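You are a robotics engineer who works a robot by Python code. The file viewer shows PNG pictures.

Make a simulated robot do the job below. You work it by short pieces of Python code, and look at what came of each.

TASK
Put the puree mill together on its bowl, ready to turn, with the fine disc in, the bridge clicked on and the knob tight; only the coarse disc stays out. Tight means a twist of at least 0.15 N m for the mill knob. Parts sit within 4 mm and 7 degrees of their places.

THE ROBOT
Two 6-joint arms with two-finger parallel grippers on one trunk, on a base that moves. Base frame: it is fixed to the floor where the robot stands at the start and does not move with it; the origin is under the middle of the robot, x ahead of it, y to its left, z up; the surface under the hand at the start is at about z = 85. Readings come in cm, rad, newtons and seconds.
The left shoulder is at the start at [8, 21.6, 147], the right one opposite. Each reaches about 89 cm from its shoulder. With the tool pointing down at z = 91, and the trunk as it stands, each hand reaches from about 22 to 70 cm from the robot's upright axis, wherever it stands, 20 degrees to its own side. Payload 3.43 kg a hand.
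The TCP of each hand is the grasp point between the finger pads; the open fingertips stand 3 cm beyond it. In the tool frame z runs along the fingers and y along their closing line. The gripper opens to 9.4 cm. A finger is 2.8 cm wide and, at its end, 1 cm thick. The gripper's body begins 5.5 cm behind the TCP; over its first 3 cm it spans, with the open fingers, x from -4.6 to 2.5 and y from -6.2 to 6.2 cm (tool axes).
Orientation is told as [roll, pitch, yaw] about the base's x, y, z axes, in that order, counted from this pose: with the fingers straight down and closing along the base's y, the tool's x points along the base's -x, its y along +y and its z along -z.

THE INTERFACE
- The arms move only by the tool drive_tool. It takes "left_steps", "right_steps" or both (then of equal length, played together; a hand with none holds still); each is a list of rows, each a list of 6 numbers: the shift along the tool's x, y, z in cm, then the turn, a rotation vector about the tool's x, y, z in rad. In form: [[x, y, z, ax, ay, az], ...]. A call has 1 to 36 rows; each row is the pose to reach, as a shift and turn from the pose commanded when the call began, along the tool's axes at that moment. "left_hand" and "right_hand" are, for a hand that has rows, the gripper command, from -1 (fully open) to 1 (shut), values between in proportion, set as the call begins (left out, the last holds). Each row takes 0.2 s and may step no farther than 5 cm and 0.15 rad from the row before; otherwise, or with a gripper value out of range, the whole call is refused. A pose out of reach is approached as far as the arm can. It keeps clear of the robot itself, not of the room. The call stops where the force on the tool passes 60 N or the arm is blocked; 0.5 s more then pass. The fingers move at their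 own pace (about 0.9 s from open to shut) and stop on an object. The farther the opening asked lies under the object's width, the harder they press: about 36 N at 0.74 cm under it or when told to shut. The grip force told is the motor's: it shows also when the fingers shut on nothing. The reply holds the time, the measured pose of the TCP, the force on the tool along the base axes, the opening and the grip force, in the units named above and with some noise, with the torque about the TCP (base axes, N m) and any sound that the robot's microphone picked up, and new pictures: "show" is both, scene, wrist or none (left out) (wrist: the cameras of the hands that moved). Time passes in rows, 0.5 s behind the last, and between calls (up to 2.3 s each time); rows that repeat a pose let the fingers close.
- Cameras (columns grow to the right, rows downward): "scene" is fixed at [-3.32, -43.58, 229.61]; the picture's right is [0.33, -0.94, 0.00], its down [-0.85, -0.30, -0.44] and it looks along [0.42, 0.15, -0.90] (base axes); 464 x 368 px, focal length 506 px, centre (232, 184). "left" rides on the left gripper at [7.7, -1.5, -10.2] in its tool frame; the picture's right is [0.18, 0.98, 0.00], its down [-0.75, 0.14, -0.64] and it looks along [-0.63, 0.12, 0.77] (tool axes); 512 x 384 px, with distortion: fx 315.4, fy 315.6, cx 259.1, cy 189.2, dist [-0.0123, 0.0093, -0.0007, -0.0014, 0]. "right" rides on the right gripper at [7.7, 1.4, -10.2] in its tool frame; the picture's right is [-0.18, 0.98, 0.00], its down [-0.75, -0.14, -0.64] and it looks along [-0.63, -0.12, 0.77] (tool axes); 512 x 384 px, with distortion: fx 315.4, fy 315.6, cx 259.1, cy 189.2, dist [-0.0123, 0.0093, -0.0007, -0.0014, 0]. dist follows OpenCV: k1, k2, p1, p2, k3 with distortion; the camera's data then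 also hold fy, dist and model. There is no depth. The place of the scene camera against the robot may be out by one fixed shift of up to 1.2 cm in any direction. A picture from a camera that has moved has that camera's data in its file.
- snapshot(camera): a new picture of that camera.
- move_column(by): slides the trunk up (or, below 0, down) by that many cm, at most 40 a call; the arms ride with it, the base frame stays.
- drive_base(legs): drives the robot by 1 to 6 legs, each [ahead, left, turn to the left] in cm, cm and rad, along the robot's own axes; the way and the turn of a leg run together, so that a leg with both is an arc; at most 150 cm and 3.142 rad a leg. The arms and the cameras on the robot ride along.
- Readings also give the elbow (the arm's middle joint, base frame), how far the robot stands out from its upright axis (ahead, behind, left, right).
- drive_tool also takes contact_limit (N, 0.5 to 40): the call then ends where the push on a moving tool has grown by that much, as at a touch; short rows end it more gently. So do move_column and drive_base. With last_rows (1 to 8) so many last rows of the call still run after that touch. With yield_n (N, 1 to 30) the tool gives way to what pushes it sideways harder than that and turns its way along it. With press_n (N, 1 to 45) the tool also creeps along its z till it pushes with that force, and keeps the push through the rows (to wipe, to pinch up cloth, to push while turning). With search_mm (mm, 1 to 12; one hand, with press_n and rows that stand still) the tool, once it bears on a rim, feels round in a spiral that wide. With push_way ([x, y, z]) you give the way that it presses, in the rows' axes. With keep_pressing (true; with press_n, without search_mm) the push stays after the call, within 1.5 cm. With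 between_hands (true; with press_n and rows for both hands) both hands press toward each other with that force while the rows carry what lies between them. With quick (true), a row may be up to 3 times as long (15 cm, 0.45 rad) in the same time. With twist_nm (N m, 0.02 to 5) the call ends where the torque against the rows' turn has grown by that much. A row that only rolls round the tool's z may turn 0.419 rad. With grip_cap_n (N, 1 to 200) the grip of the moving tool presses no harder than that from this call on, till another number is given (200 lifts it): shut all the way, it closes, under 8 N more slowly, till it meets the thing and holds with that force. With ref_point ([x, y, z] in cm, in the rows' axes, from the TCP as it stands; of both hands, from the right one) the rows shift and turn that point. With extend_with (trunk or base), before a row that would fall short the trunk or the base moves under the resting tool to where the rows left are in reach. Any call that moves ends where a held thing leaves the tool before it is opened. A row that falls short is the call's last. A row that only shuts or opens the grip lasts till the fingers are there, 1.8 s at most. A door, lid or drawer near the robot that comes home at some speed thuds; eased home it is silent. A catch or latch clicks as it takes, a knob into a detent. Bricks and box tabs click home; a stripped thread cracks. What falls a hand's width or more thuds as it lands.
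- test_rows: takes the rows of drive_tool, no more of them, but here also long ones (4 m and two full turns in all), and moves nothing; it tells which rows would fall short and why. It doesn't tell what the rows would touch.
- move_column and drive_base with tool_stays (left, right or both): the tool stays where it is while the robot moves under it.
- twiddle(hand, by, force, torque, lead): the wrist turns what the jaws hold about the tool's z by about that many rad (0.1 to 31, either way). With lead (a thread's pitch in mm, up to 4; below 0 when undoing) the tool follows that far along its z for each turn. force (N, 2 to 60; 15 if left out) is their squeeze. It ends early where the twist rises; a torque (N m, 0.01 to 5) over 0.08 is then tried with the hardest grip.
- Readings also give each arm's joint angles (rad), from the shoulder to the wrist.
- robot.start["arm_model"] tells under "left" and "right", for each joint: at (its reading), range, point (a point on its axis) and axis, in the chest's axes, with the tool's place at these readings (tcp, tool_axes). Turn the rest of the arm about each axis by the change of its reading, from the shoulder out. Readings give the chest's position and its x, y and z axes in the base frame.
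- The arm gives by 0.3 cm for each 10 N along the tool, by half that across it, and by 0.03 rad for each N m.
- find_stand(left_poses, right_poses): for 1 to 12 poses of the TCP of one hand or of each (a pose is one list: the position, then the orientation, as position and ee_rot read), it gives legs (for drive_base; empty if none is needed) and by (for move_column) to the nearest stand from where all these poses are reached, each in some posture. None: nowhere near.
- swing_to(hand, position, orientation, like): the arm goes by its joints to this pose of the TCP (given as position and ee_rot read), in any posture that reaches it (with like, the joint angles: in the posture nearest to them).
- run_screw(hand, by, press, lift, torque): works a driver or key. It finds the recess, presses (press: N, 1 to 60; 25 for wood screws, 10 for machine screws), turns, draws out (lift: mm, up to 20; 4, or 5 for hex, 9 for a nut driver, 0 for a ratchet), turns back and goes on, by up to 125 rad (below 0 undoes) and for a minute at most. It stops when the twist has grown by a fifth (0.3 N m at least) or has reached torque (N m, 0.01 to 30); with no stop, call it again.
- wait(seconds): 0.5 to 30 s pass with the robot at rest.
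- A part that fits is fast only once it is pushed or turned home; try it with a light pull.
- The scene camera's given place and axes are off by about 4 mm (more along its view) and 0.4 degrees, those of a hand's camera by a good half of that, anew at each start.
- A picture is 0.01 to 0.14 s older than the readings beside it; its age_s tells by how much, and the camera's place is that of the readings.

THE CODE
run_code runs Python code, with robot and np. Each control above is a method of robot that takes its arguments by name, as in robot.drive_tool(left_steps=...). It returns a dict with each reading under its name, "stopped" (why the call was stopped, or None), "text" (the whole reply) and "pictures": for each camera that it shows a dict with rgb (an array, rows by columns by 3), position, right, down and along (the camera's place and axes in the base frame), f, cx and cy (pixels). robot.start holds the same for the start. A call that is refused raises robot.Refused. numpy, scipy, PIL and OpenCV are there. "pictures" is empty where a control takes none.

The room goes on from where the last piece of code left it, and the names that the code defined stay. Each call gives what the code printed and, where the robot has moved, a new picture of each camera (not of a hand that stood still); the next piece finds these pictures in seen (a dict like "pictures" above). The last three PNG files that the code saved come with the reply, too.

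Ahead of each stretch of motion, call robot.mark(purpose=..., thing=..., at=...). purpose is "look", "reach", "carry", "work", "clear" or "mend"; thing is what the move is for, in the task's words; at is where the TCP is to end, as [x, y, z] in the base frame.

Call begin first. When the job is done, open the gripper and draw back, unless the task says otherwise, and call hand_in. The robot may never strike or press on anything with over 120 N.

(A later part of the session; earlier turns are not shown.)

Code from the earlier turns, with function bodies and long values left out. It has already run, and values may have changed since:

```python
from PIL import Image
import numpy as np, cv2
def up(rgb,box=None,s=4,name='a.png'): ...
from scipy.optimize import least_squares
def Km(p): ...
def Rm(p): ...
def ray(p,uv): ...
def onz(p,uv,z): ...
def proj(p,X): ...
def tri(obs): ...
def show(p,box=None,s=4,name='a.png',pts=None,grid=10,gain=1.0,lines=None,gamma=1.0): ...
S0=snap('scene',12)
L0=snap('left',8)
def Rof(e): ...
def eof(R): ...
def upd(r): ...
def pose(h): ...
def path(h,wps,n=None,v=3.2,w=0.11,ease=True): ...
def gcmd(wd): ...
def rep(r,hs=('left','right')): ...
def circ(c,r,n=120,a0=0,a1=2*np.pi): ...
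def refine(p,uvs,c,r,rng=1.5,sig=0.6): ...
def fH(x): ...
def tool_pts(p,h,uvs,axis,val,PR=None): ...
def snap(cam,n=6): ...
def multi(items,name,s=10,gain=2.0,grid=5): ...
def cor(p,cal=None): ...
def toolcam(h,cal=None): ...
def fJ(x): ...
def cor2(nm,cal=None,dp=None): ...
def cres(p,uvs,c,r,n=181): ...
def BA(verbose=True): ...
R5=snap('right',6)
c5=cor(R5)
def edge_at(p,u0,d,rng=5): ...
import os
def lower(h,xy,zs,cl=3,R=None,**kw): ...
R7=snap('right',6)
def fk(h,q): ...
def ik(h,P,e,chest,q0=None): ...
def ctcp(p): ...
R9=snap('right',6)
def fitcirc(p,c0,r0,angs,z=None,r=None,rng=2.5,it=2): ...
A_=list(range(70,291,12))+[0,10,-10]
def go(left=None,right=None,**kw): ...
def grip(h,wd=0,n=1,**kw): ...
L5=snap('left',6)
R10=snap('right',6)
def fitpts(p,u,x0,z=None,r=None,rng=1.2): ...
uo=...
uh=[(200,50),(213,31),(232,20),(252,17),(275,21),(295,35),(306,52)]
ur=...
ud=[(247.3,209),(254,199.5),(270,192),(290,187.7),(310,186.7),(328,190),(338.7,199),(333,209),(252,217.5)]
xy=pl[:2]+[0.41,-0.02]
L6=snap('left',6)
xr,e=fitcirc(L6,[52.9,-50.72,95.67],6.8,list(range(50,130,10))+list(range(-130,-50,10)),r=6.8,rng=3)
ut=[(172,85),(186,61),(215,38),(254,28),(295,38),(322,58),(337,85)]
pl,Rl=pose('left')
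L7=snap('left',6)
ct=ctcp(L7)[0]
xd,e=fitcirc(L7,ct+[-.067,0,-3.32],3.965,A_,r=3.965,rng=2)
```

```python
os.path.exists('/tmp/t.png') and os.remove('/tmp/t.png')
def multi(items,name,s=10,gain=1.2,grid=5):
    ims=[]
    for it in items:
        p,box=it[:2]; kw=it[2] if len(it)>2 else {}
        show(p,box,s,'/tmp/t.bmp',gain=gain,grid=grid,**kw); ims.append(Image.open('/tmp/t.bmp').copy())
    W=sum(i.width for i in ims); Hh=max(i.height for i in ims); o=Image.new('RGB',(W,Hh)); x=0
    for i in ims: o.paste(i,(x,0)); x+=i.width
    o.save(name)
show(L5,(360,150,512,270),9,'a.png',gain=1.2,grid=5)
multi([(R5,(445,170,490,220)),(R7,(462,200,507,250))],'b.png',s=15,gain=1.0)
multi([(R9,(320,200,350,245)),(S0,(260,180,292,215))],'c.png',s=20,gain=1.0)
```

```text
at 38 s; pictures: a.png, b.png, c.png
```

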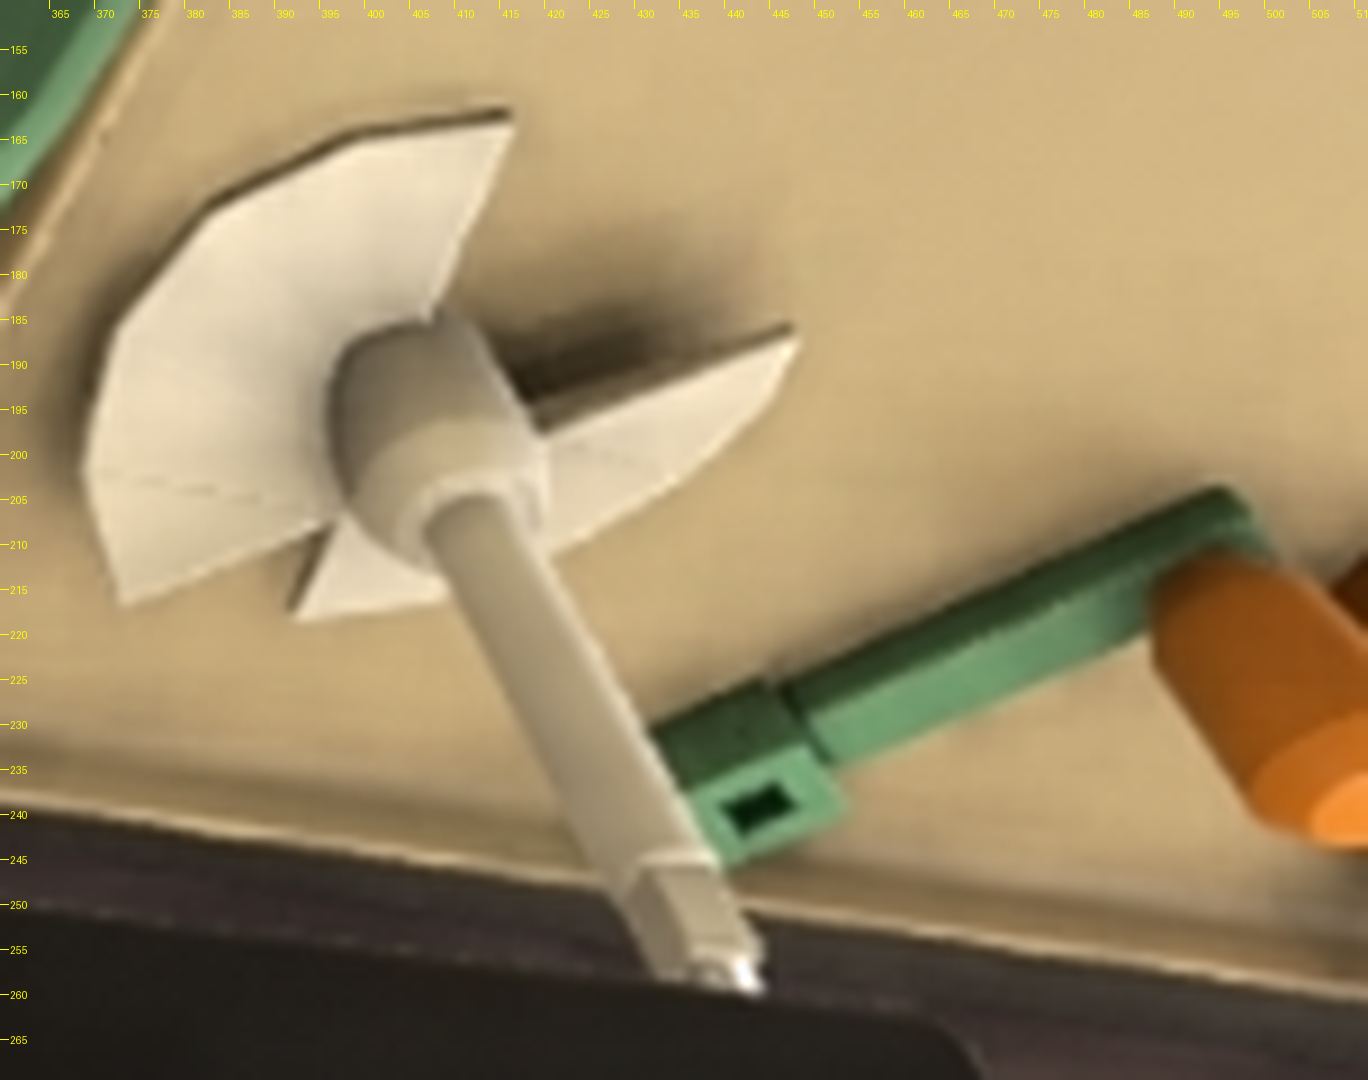

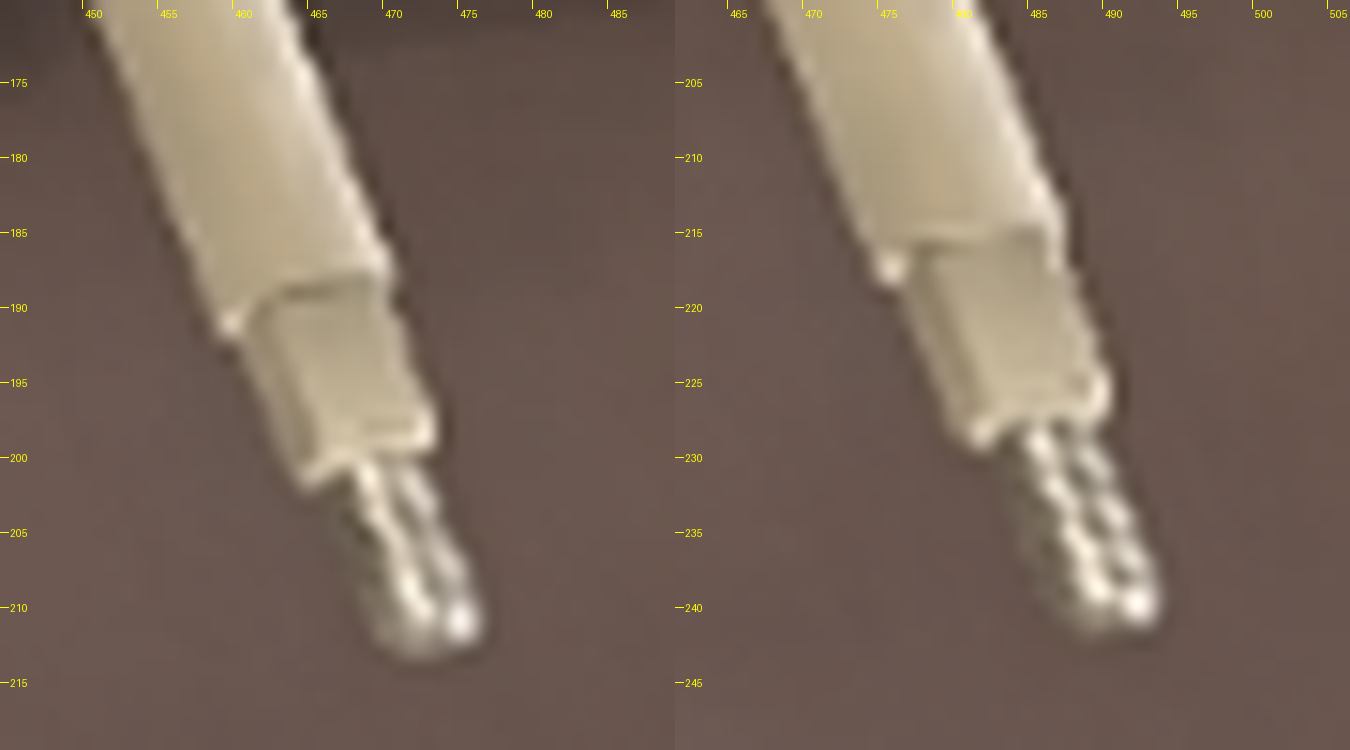

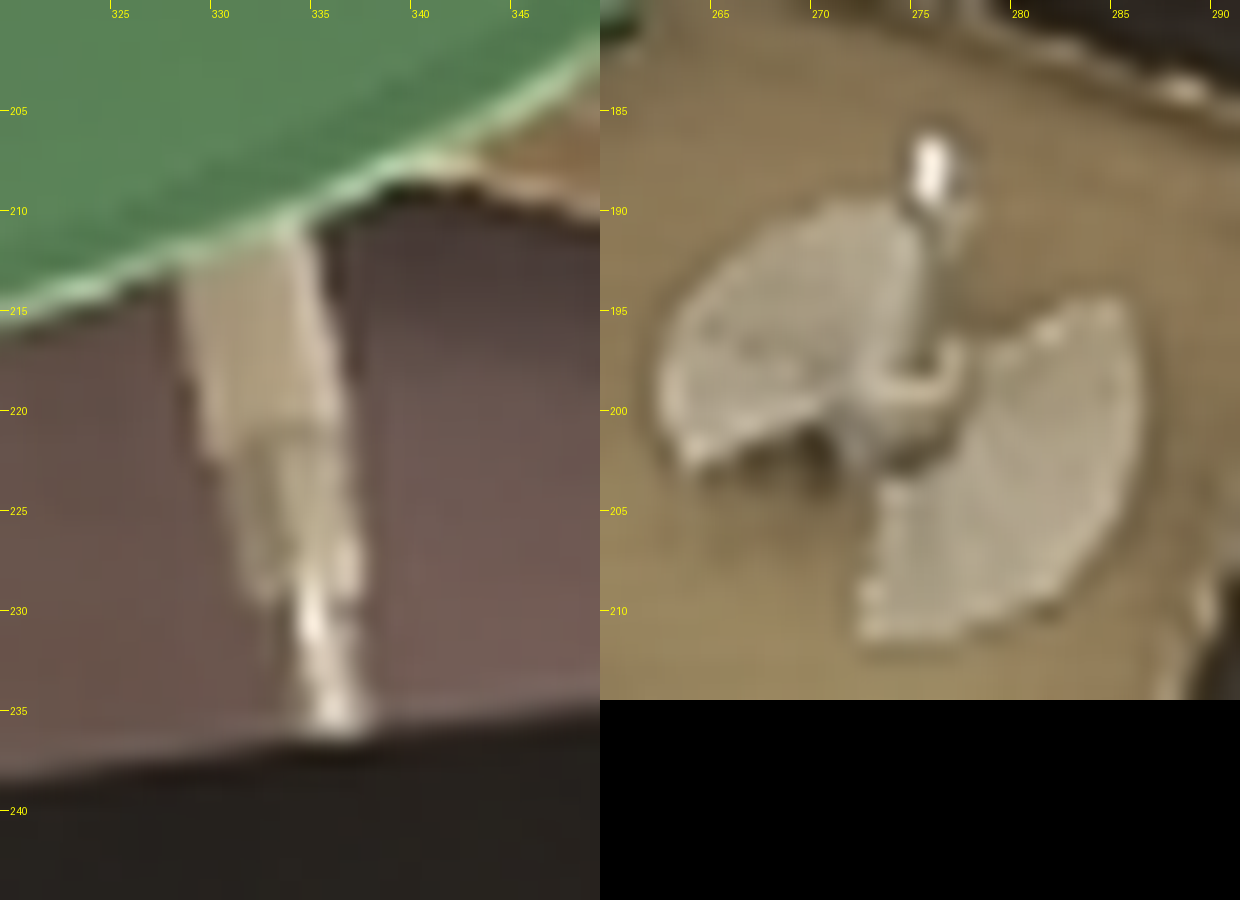

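```python
cl5=cor(L5);cs0=cor(S0);c7=cor(R7);c9=cor(R9)
print('tip',tri([(c5,(473.2,212.3)),(c7,(490.7,241.2)),(cs0,(276.6,186.7))]))
print('sq top',tri([(c5,(469,200.3)),(c7,(485.5,227.8)),(c9,(334.5,229.3)),(cl5,(438.8,257.5))]))
print('sq bot',tri([(c5,(465,189.7)),(c7,(481,216.4)),(c9,(333,221.6)),(cl5,(433.8,246.6))]))
print('hub top',tri([(c5,(447.5,146)),(cl5,(411.5,208))]))
for nm,a,b,c_,d in [('near low corner',(447.3,106),(416.5,163.5),(272.5,211.5),None),('R high',(411.5,156.5),(373,217),(285.5,194.3),None),('L high',(485.6,120),(448.3,187.3),(263.7,203.2),(6.3,29.3))]:
    o=[(c5,a),(cl5,b),(cs0,c_)]+([(cor(L0),d)] if d else []); print(nm,tri(o))
print('crank hole',tri([(c5,(495.6,148.6)),(cl5,(443.7,239.3)),(cor(L0),(74.3,109.5))]))
print('L5 only',onz(cl5,(433.8,246.6),92.7),onz(cl5,(411.5,208),87.7))
```

```text
tip (array([ 63.418, -33.335,  94.923]), [array([ 1.5, -0.4]), array([-0.2, -0.2]), array([ 0.4, -0.1])])
sq top (array([ 63.092, -33.488,  93.861]), [array([ 1.2, -0.1]), array([0.2, 0.7]), array([ 0. , -0.1]), array([-1.5, -0.6])])
sq bot (array([ 63.052, -33.497,  92.76 ]), [array([ 1. , -0.4]), array([0.1, 0.2]), array([0.3, 0.4]), array([-1.9, -0.4])])
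hub top (array([ 63.082, -33.522,  87.947]), [array([1. , 0.3]), array([-0.9, -0.4])])
near low corner (array([ 59.453, -33.956,  85.658]), [array([ 1.4, -0.3]), array([-0.5, -0.5]), array([ 0.3, -0.1])])
R high (array([ 65.67 , -36.103,  87.099]), [array([ 1.4, -0.1]), array([-0.7, -0.4]), array([ 0.3, -0. ])])
L high (array([ 60.701, -30.549,  86.968]), [array([ 1.7, -1.4]), array([-0.9, -0.6]), array([ 0. , -0.5]), array([-1.5, -0.1])])
crank hole (array([ 68.326, -26.101,  86.363]), [array([ 1.1, -0.4]), array([-0.8,  0.1]), array([-0.3,  0.1])])
L5 only [ 63.133 -33.24   92.7  ] [ 63.322 -33.198  87.7  ]
at 38 s; pictures: none, as the robot has not moved
```

```python
pl,Rl=pose('left')
robot.mark(purpose='clear',thing='fine disc',at=[pl[0],pl[1],100])
r=go(left=[([pl[0],pl[1],99.8],Rl)],lw=3.4,hold=2,v=2.6)
L8=snap('left',6)
robot.mark(purpose='reach',thing='blade',at=[63.15,-33.45,99])
r=go(left=[([57.5,-42.5,100.6],[0,0,0]),([63.15,-33.45,99],[0,0,0])],v=3.4)
L9=snap('left',6);PL9=pose('left')
show(L8,(90,0,420,240),3.5,'a.png',grid=20,gain=1.3)
show(L9,(170,0,340,170),7,'b.png',gain=1.1)
print(ctcp(L8)[0],ctcp(L9)[0])
```

```text
t 39.8 stopped: None
left [53.08, -50.89, 99.63] [-0.002, 0.003, -0.001] F [-0.6, 0.2, -0.2] T [-0.02, 0.01, 0.03] w 3.35 0.0
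  | left joints allow a turn about the tool's z of: [3.84, -2.094]
t 41.9 stopped: None
left [63.08, -33.36, 99.37] [0.002, -0.006, -0.002] F [0.6, -0.1, 0.4] T [0.0, 0.0, -0.02] w 3.35 0.0
  | left joints allow a turn about the tool's z of: [3.491, -2.443]
[ 53.129 -50.744  99.593] [ 62.959 -33.199  99.237]
at 42 s; pictures: scene, left, a.png, b.png
```

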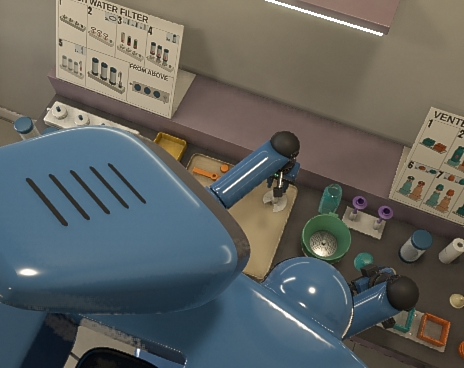

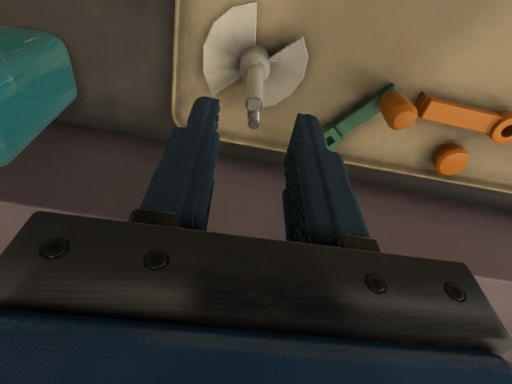

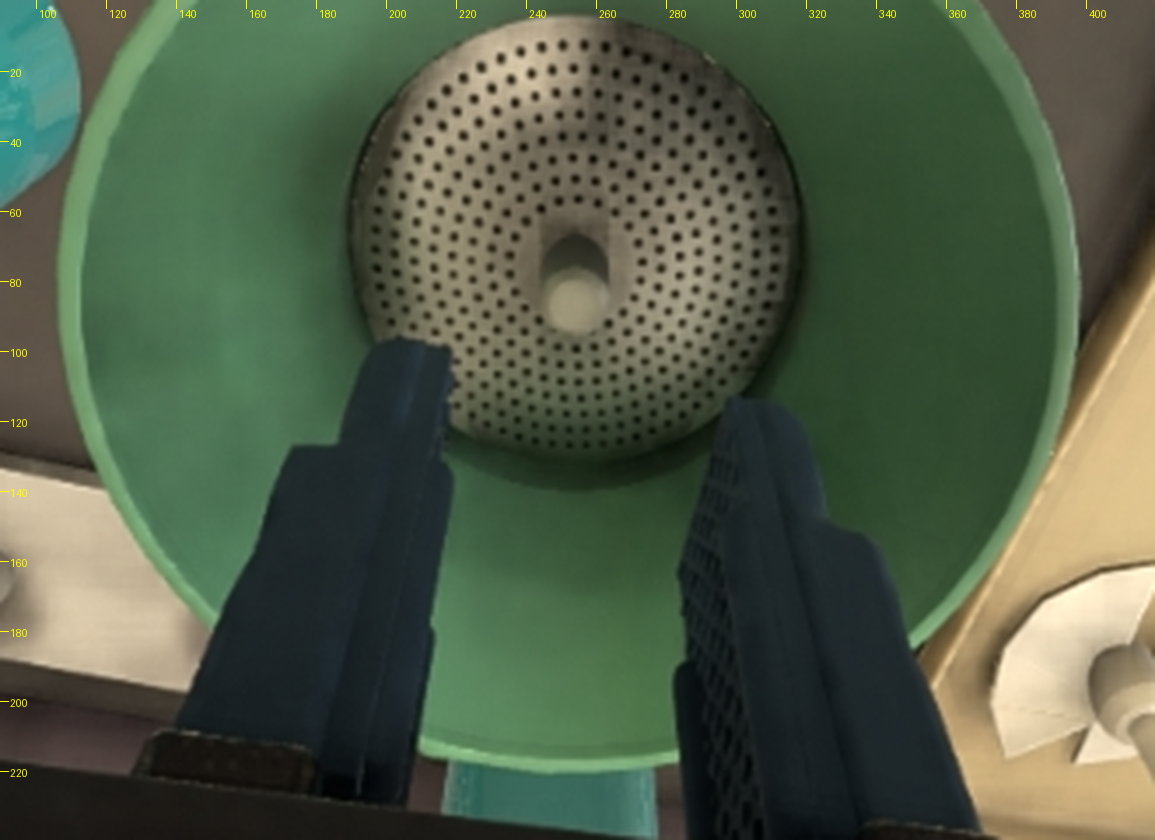

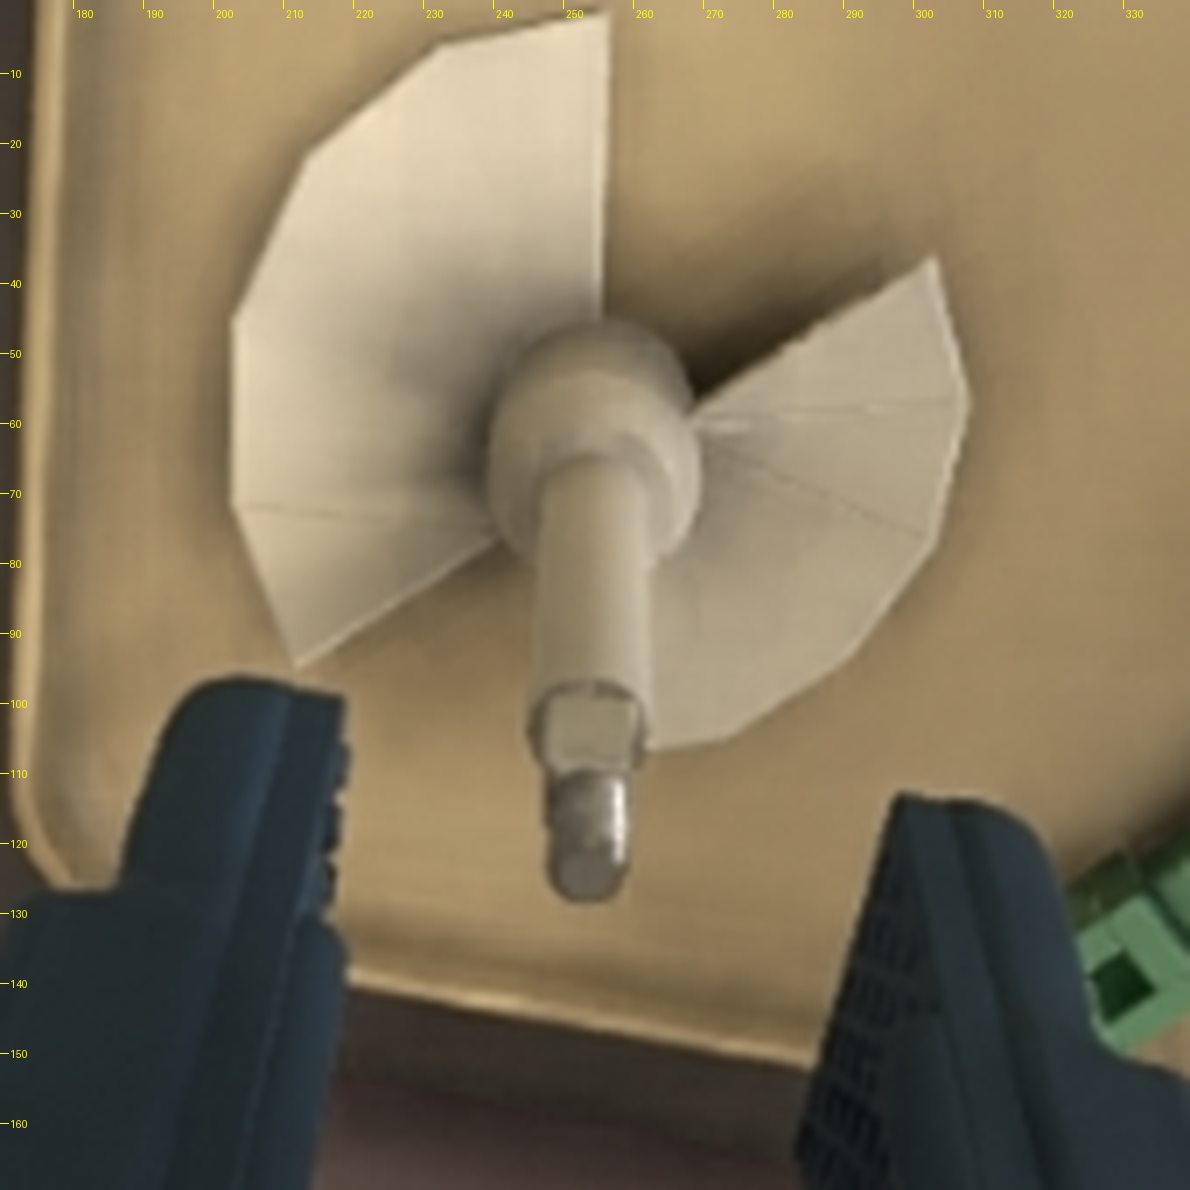

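```python
cl9=cor(L9); ct=ctcp(L9)[0]
a=onz(cl9,(253.3,123.7),94.95); b=onz(cl9,(253.9,103.8),92.75); print(a,b,ct)
p1=onz(cl9,(256.4,1.2),85.65);p2=onz(cl9,(212,94.8),87.0);p3=onz(cl9,(303,36),87.0); print(p1,p2,p3,(p2+p3)/2,np.degrees(np.arctan2(*(p3-p2)[1::-1])))
ax=(a[:2]+b[:2]+(p2+p3)[:2]/2)/3; print('az',np.degrees(np.arctan2(*(p1[:2]-ax)[::-1])))
print('peg in mill',onz(cor(L8),(254.3,86.7),91.4),ctcp(L8)[0])
pl,Rl=pose('left'); tgt=pl+np.r_[ax,93.0]-ct
robot.mark(purpose='reach',thing='blade',at=tgt.tolist())
r=go(left=[(tgt,[0,0,0])],v=1.5)
L10=snap('left',4)
show(L10,(150,20,370,240),5,'a.png',gain=1.2)
show(L9,(315,70,512,200),6,'b.png',gain=1.2)
```

```text
[ 63.195 -33.196  94.95 ] [ 63.174 -33.197  92.75 ] [ 62.959 -33.199  99.237]
[ 59.479 -33.77   85.65 ] [ 65.731 -35.93   87.   ] [ 60.633 -30.476  87.   ] [ 63.182 -33.203  87.   ] 133.0669718500893
az -171.23433749161464
peg in mill [ 53.025 -50.784  91.4  ] [ 53.129 -50.744  99.593]
t 43.2 stopped: None
left [63.29, -33.36, 93.05] [0.002, 0.005, -0.002] F [-0.1, 0.1, -0.2] T [0.0, 0.01, 0.04] w 3.35 0.1
  | left joints allow a turn about the tool's z of: [3.491, -2.443]
at 43 s; pictures: scene, left, a.png, b.png
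```

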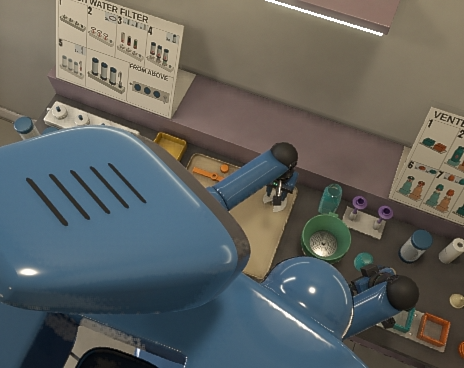

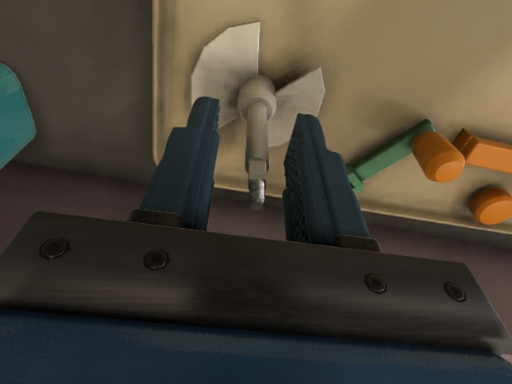

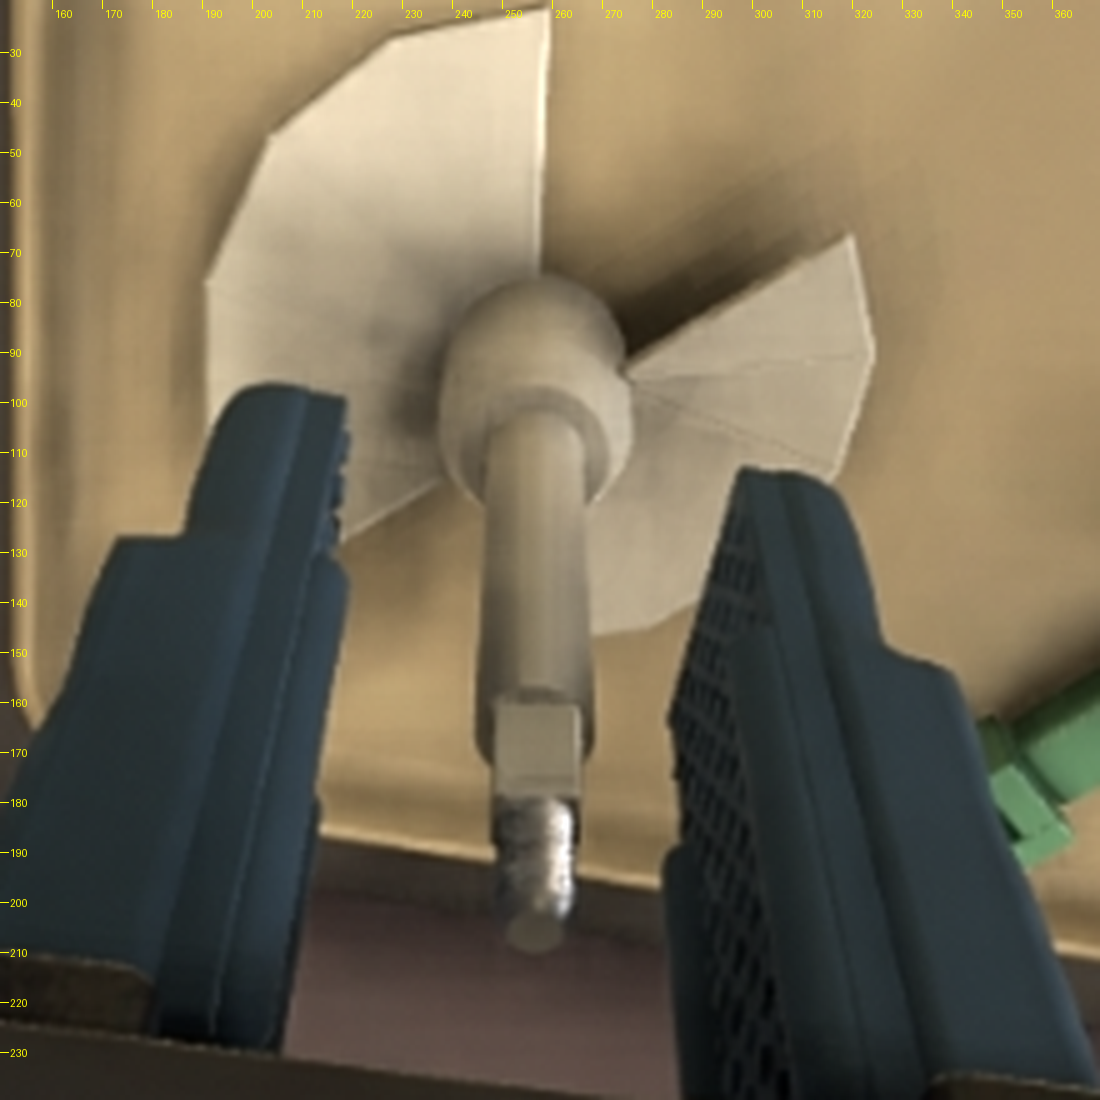

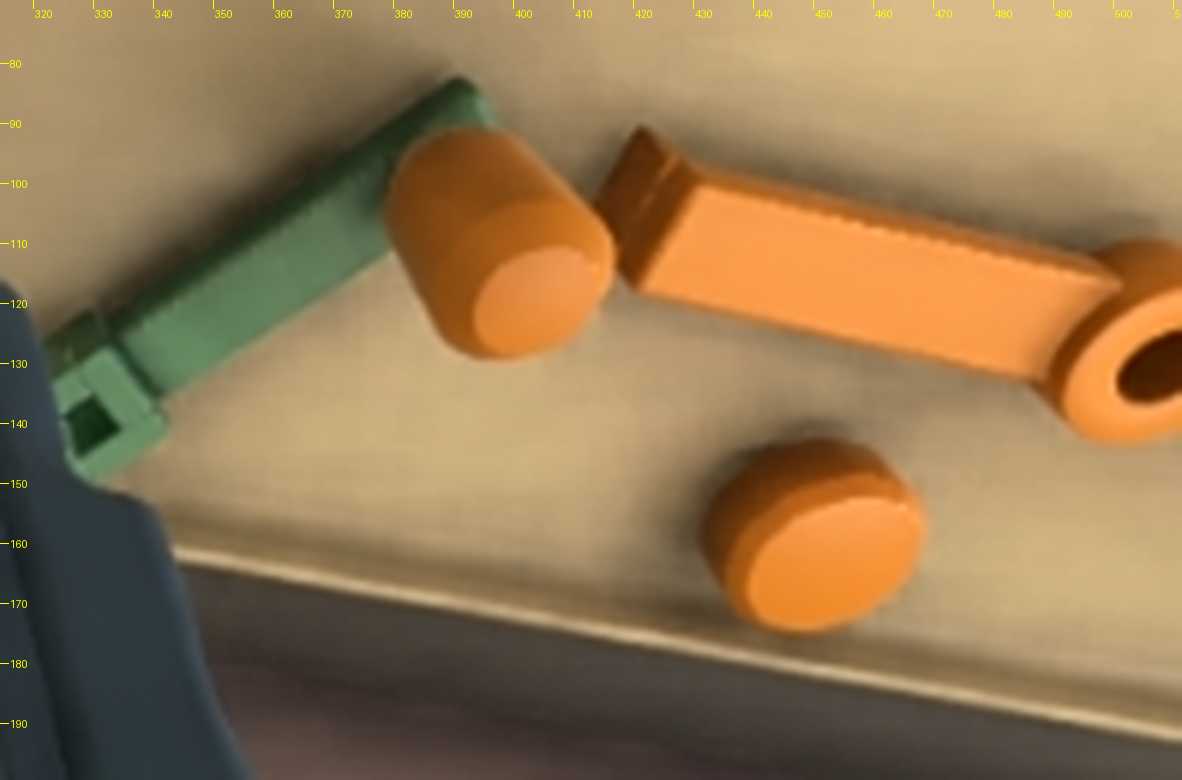

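```python
robot.mark(purpose='reach',thing='blade',at=pose('left')[0].tolist())
r=grip('left')
L11=snap('left',4);PL11=pose('left');Rl=PL11[1]
robot.mark(purpose='carry',thing='blade',at=[52.9,-50.95,100.2])
r=go(left=[([62.5,-34.2,100],Rl),([59.5,-39.5,105],Rl),([54,-49,105],Rl),([52.9,-50.95,103],Rl),([52.9,-50.95,100.4],Rl)],v=2.8)
L12=snap('left',6);PL12=pose('left');R11=snap('right',6)
multi([(L11,(180,10,335,230)),(L12,(170,0,340,230))],'a.png',s=4,gain=1.4,grid=10)
print(ctcp(L11)[0],ctcp(L12)[0])
```

```text
t 44.1 stopped: None
left [63.3, -33.37, 93.01] [0.002, 0.005, -0.002] F [-0.5, -0.1, -0.1] T [0.01, 0.0, 0.04] w 0.89 35.6
  | left joints allow a turn about the tool's z of: [3.491, -2.443]
t 47.3 stopped: None
left [52.93, -50.91, 100.28] [0.002, 0.005, -0.002] F [1.2, 0.3, -1.1] T [-0.02, -0.01, 0.03] w 0.89 35.7
  | left joints allow a turn about the tool's z of: [3.84, -2.094]
[ 63.23  -33.373  93.133] [ 52.959 -50.886 100.165]
at 47 s; pictures: scene, left, a.png
```

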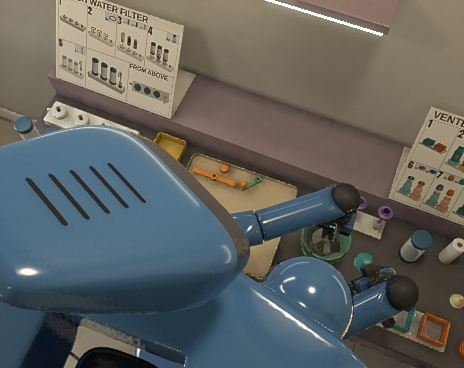

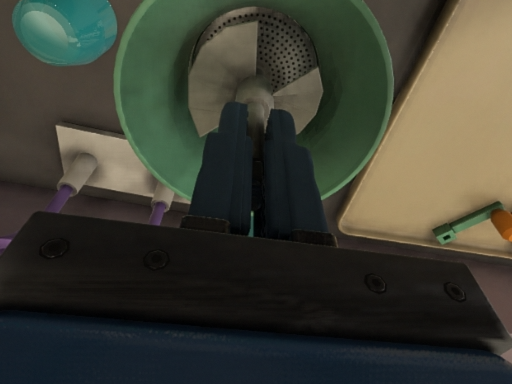

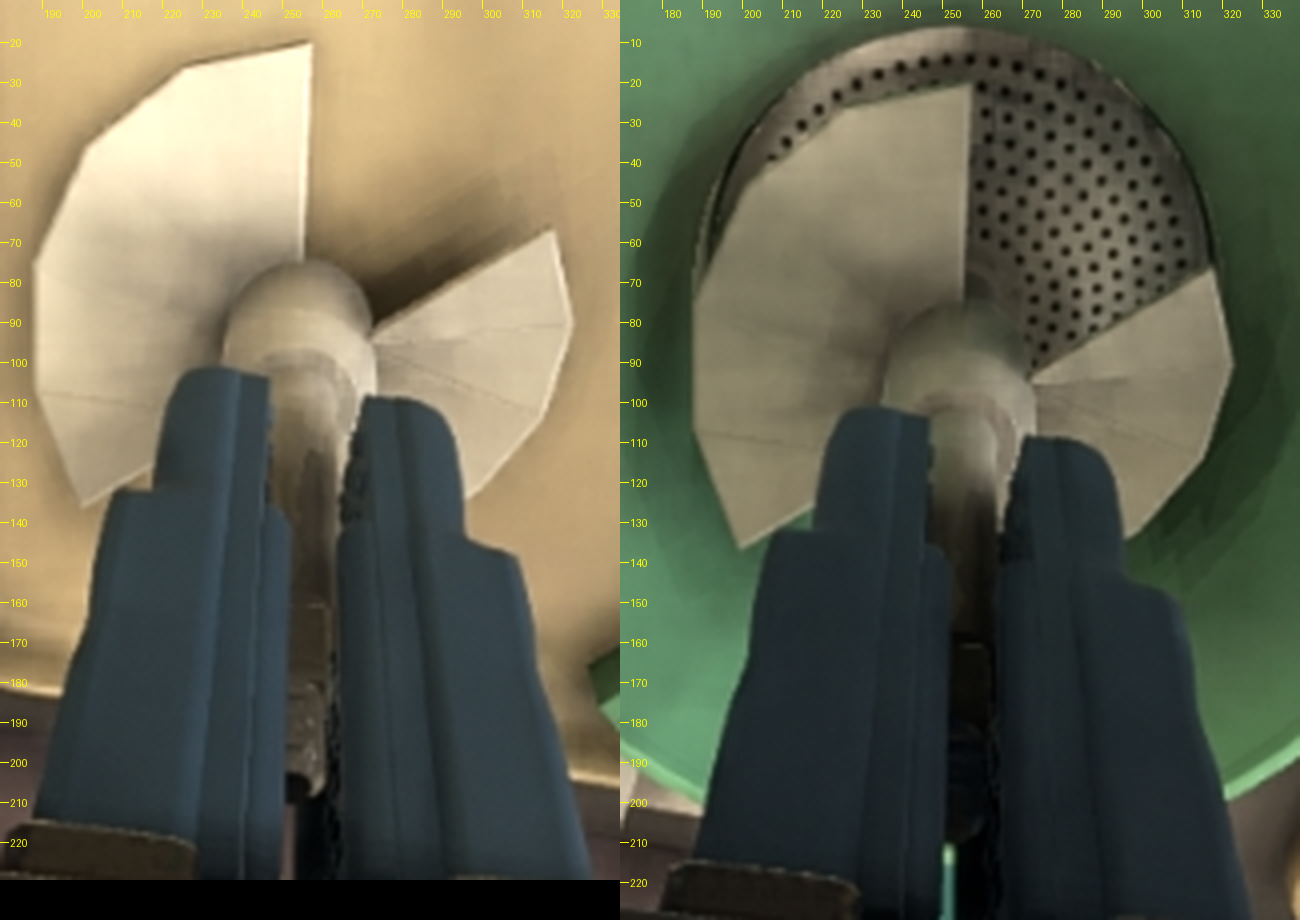

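```python
AR=list(range(40,131,9))+list(range(-130,-39,9))
def rimfit(p,angs=AR,c0=(52.9,-50.8,95.67)):
    x,e=fitcirc(p,c0,6.8,angs,r=6.8,rng=3); return x,np.abs(e).max()
x8,e8=rimfit(L8);x12,e12=rimfit(L12);print(x8,e8,x12,e12)
d8=fitcirc(L8,[53.0,-50.78,89.8],3.965,list(range(-10,11,5))+list(range(90,136,9))+list(range(-135,-89,9)),z=89.8,rng=1.5);print(d8)
peg8=onz(cor(L8),(254.3,86.7),91.4)
c12=cor(L12);dz=ctcp(L12)[0][2]-ctcp(L11)[0][2]
p1=onz(c12,(257.5,19.7),85.65+dz);p2=onz(c12,(200,136.3),87+dz);p3=onz(c12,(317.8,66.7),87+dz)
print('blade',(p2+p3)/2,p1-np.r_[59.479-63.184,-33.77+33.2,0],'peg',peg8+x12[:3]-x8[:3])
d12=fitcirc(L12,[53.0,-50.78,89.8],3.965,list(range(108,136,7))+list(range(-135,-107,7)),z=89.8,rng=1.5);print(d12)
```

```text
[ 53.049 -50.803  95.604   6.8  ] 1.4 [ 53.055 -50.861  95.586   6.8  ] 1.6
(array([ 52.84 , -50.763,  89.8  ,   3.967]), array([ 0.2, -0.3, -0.3, -0.3, -0.3,  1.1,  1.4,  0.5, -0.1, -0.3, -0.7, -1.6, -0.4,  0.3,  0.3,  0.6,  0.4]))
blade [ 52.949 -50.863  94.032] [ 52.87  -50.829  92.682] peg [ 53.03  -50.841  91.381]
(array([ 52.956, -50.827,  89.8  ,   4.013]), array([-0.2,  0.1, -0. ,  0.1,  0.1, -0.6,  0. ,  0.2]))
at 47 s; pictures: none, as the robot has not moved
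```

```python
pl,Rl=pose('left')
robot.mark(purpose='carry',thing='blade',at=[53.0,-50.91,97.8])
r=lower('left',pl[:2]+[0.08,0.0],[99.9,99.55,99.3,99.1,98.8,98.5,98.2,98.0,97.85,97.7,97.55,97.4],cl=4)
L13=snap('left',6);PL13=pose('left');R12=snap('right',6)
print(ctcp(L13)[0],ctcp(L12)[0]-ctcp(L13)[0])
show(L13,(150,0,360,230),5,'a.png',gain=1.4)
```

```text
t 49.9 stopped: None
left [52.94, -51.17, 97.63] [0.002, 0.005, -0.002] F [-1.4, 0.6, 1.5] T [0.06, -0.01, -0.02] w 0.89 36.5
  | left joints allow a turn about the tool's z of: [3.84, -2.094]
[ 52.879 -50.9    97.498] [0.08  0.014 2.667]
at 50 s; pictures: scene, left, a.png
```

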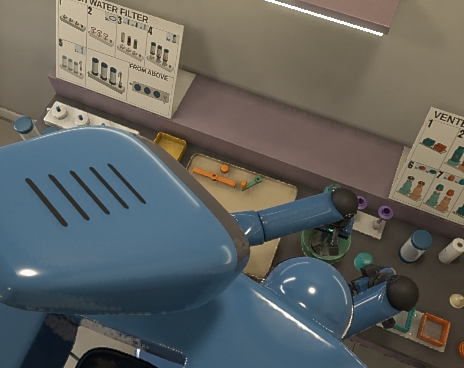

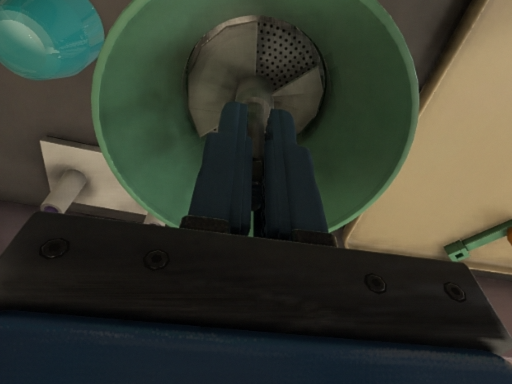

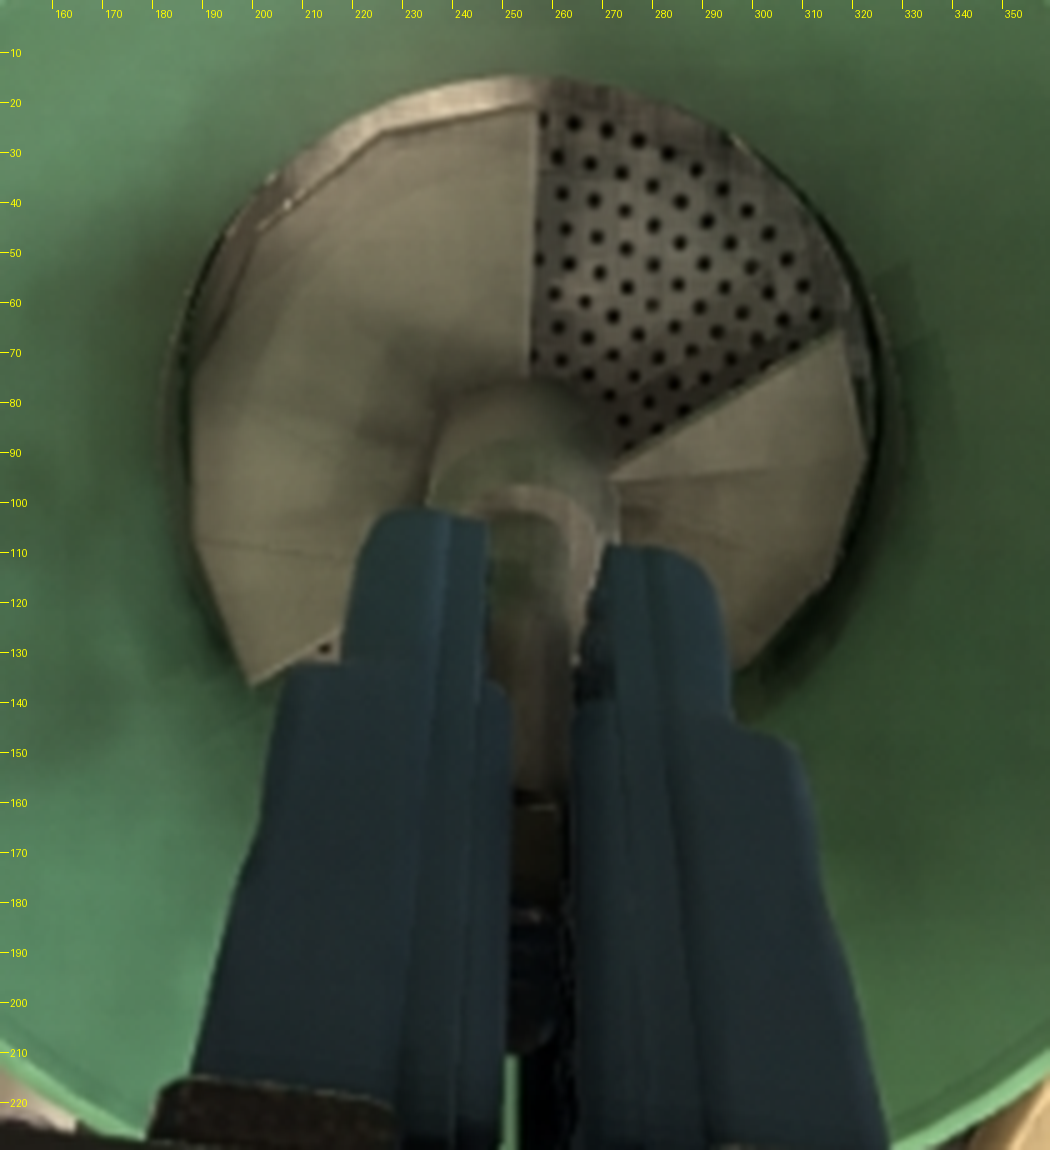

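```python
pl,Rl=pose('left')
robot.mark(purpose='clear',thing='blade',at=[pl[0],pl[1],103.6])
r=go(left=[([pl[0],pl[1],103.6],Rl)],lw=3.1,hold=2,v=2.8)
L14=snap('left',6);R13=snap('right',6)
robot.mark(purpose='reach',thing='bridge',at=[64.25,-12.5,92.5])
r=go(left=[([58.5,-33,102.5],[0,0,-0.7]),([63.8,-15,96],[0,0,-1.5]),([64.25,-12.5,92.5],[0,0,-1.605])],v=3.6,w=0.135)
L15=snap('left',6);PL15=pose('left')
show(L14,(130,0,380,200),5,'a.png',gain=1.3)
show(L15,(130,0,380,250),5,'b.png',gain=1.2)
show(R13,(200,140,380,260),6,'c.png',gain=1.2)
```

```text
t 51.8 stopped: None
left [52.97, -50.9, 103.48] [0.002, 0.003, -0.002] F [0.7, 0.3, 0.6] T [-0.03, -0.01, -0.03] w 3.1 0.1
  | left joints allow a turn about the tool's z of: [3.84, -2.094]
t 55.6 stopped: None
left [64.08, -12.61, 92.42] [0.002, -0.001, -1.6] F [-0.2, 0.5, 0.0] T [-0.03, -0.02, 0.01] w 3.1 0.0
  | left joints allow a turn about the tool's z of: [1.571, -4.363]
at 56 s; pictures: scene, left, a.png, b.png, c.png
```

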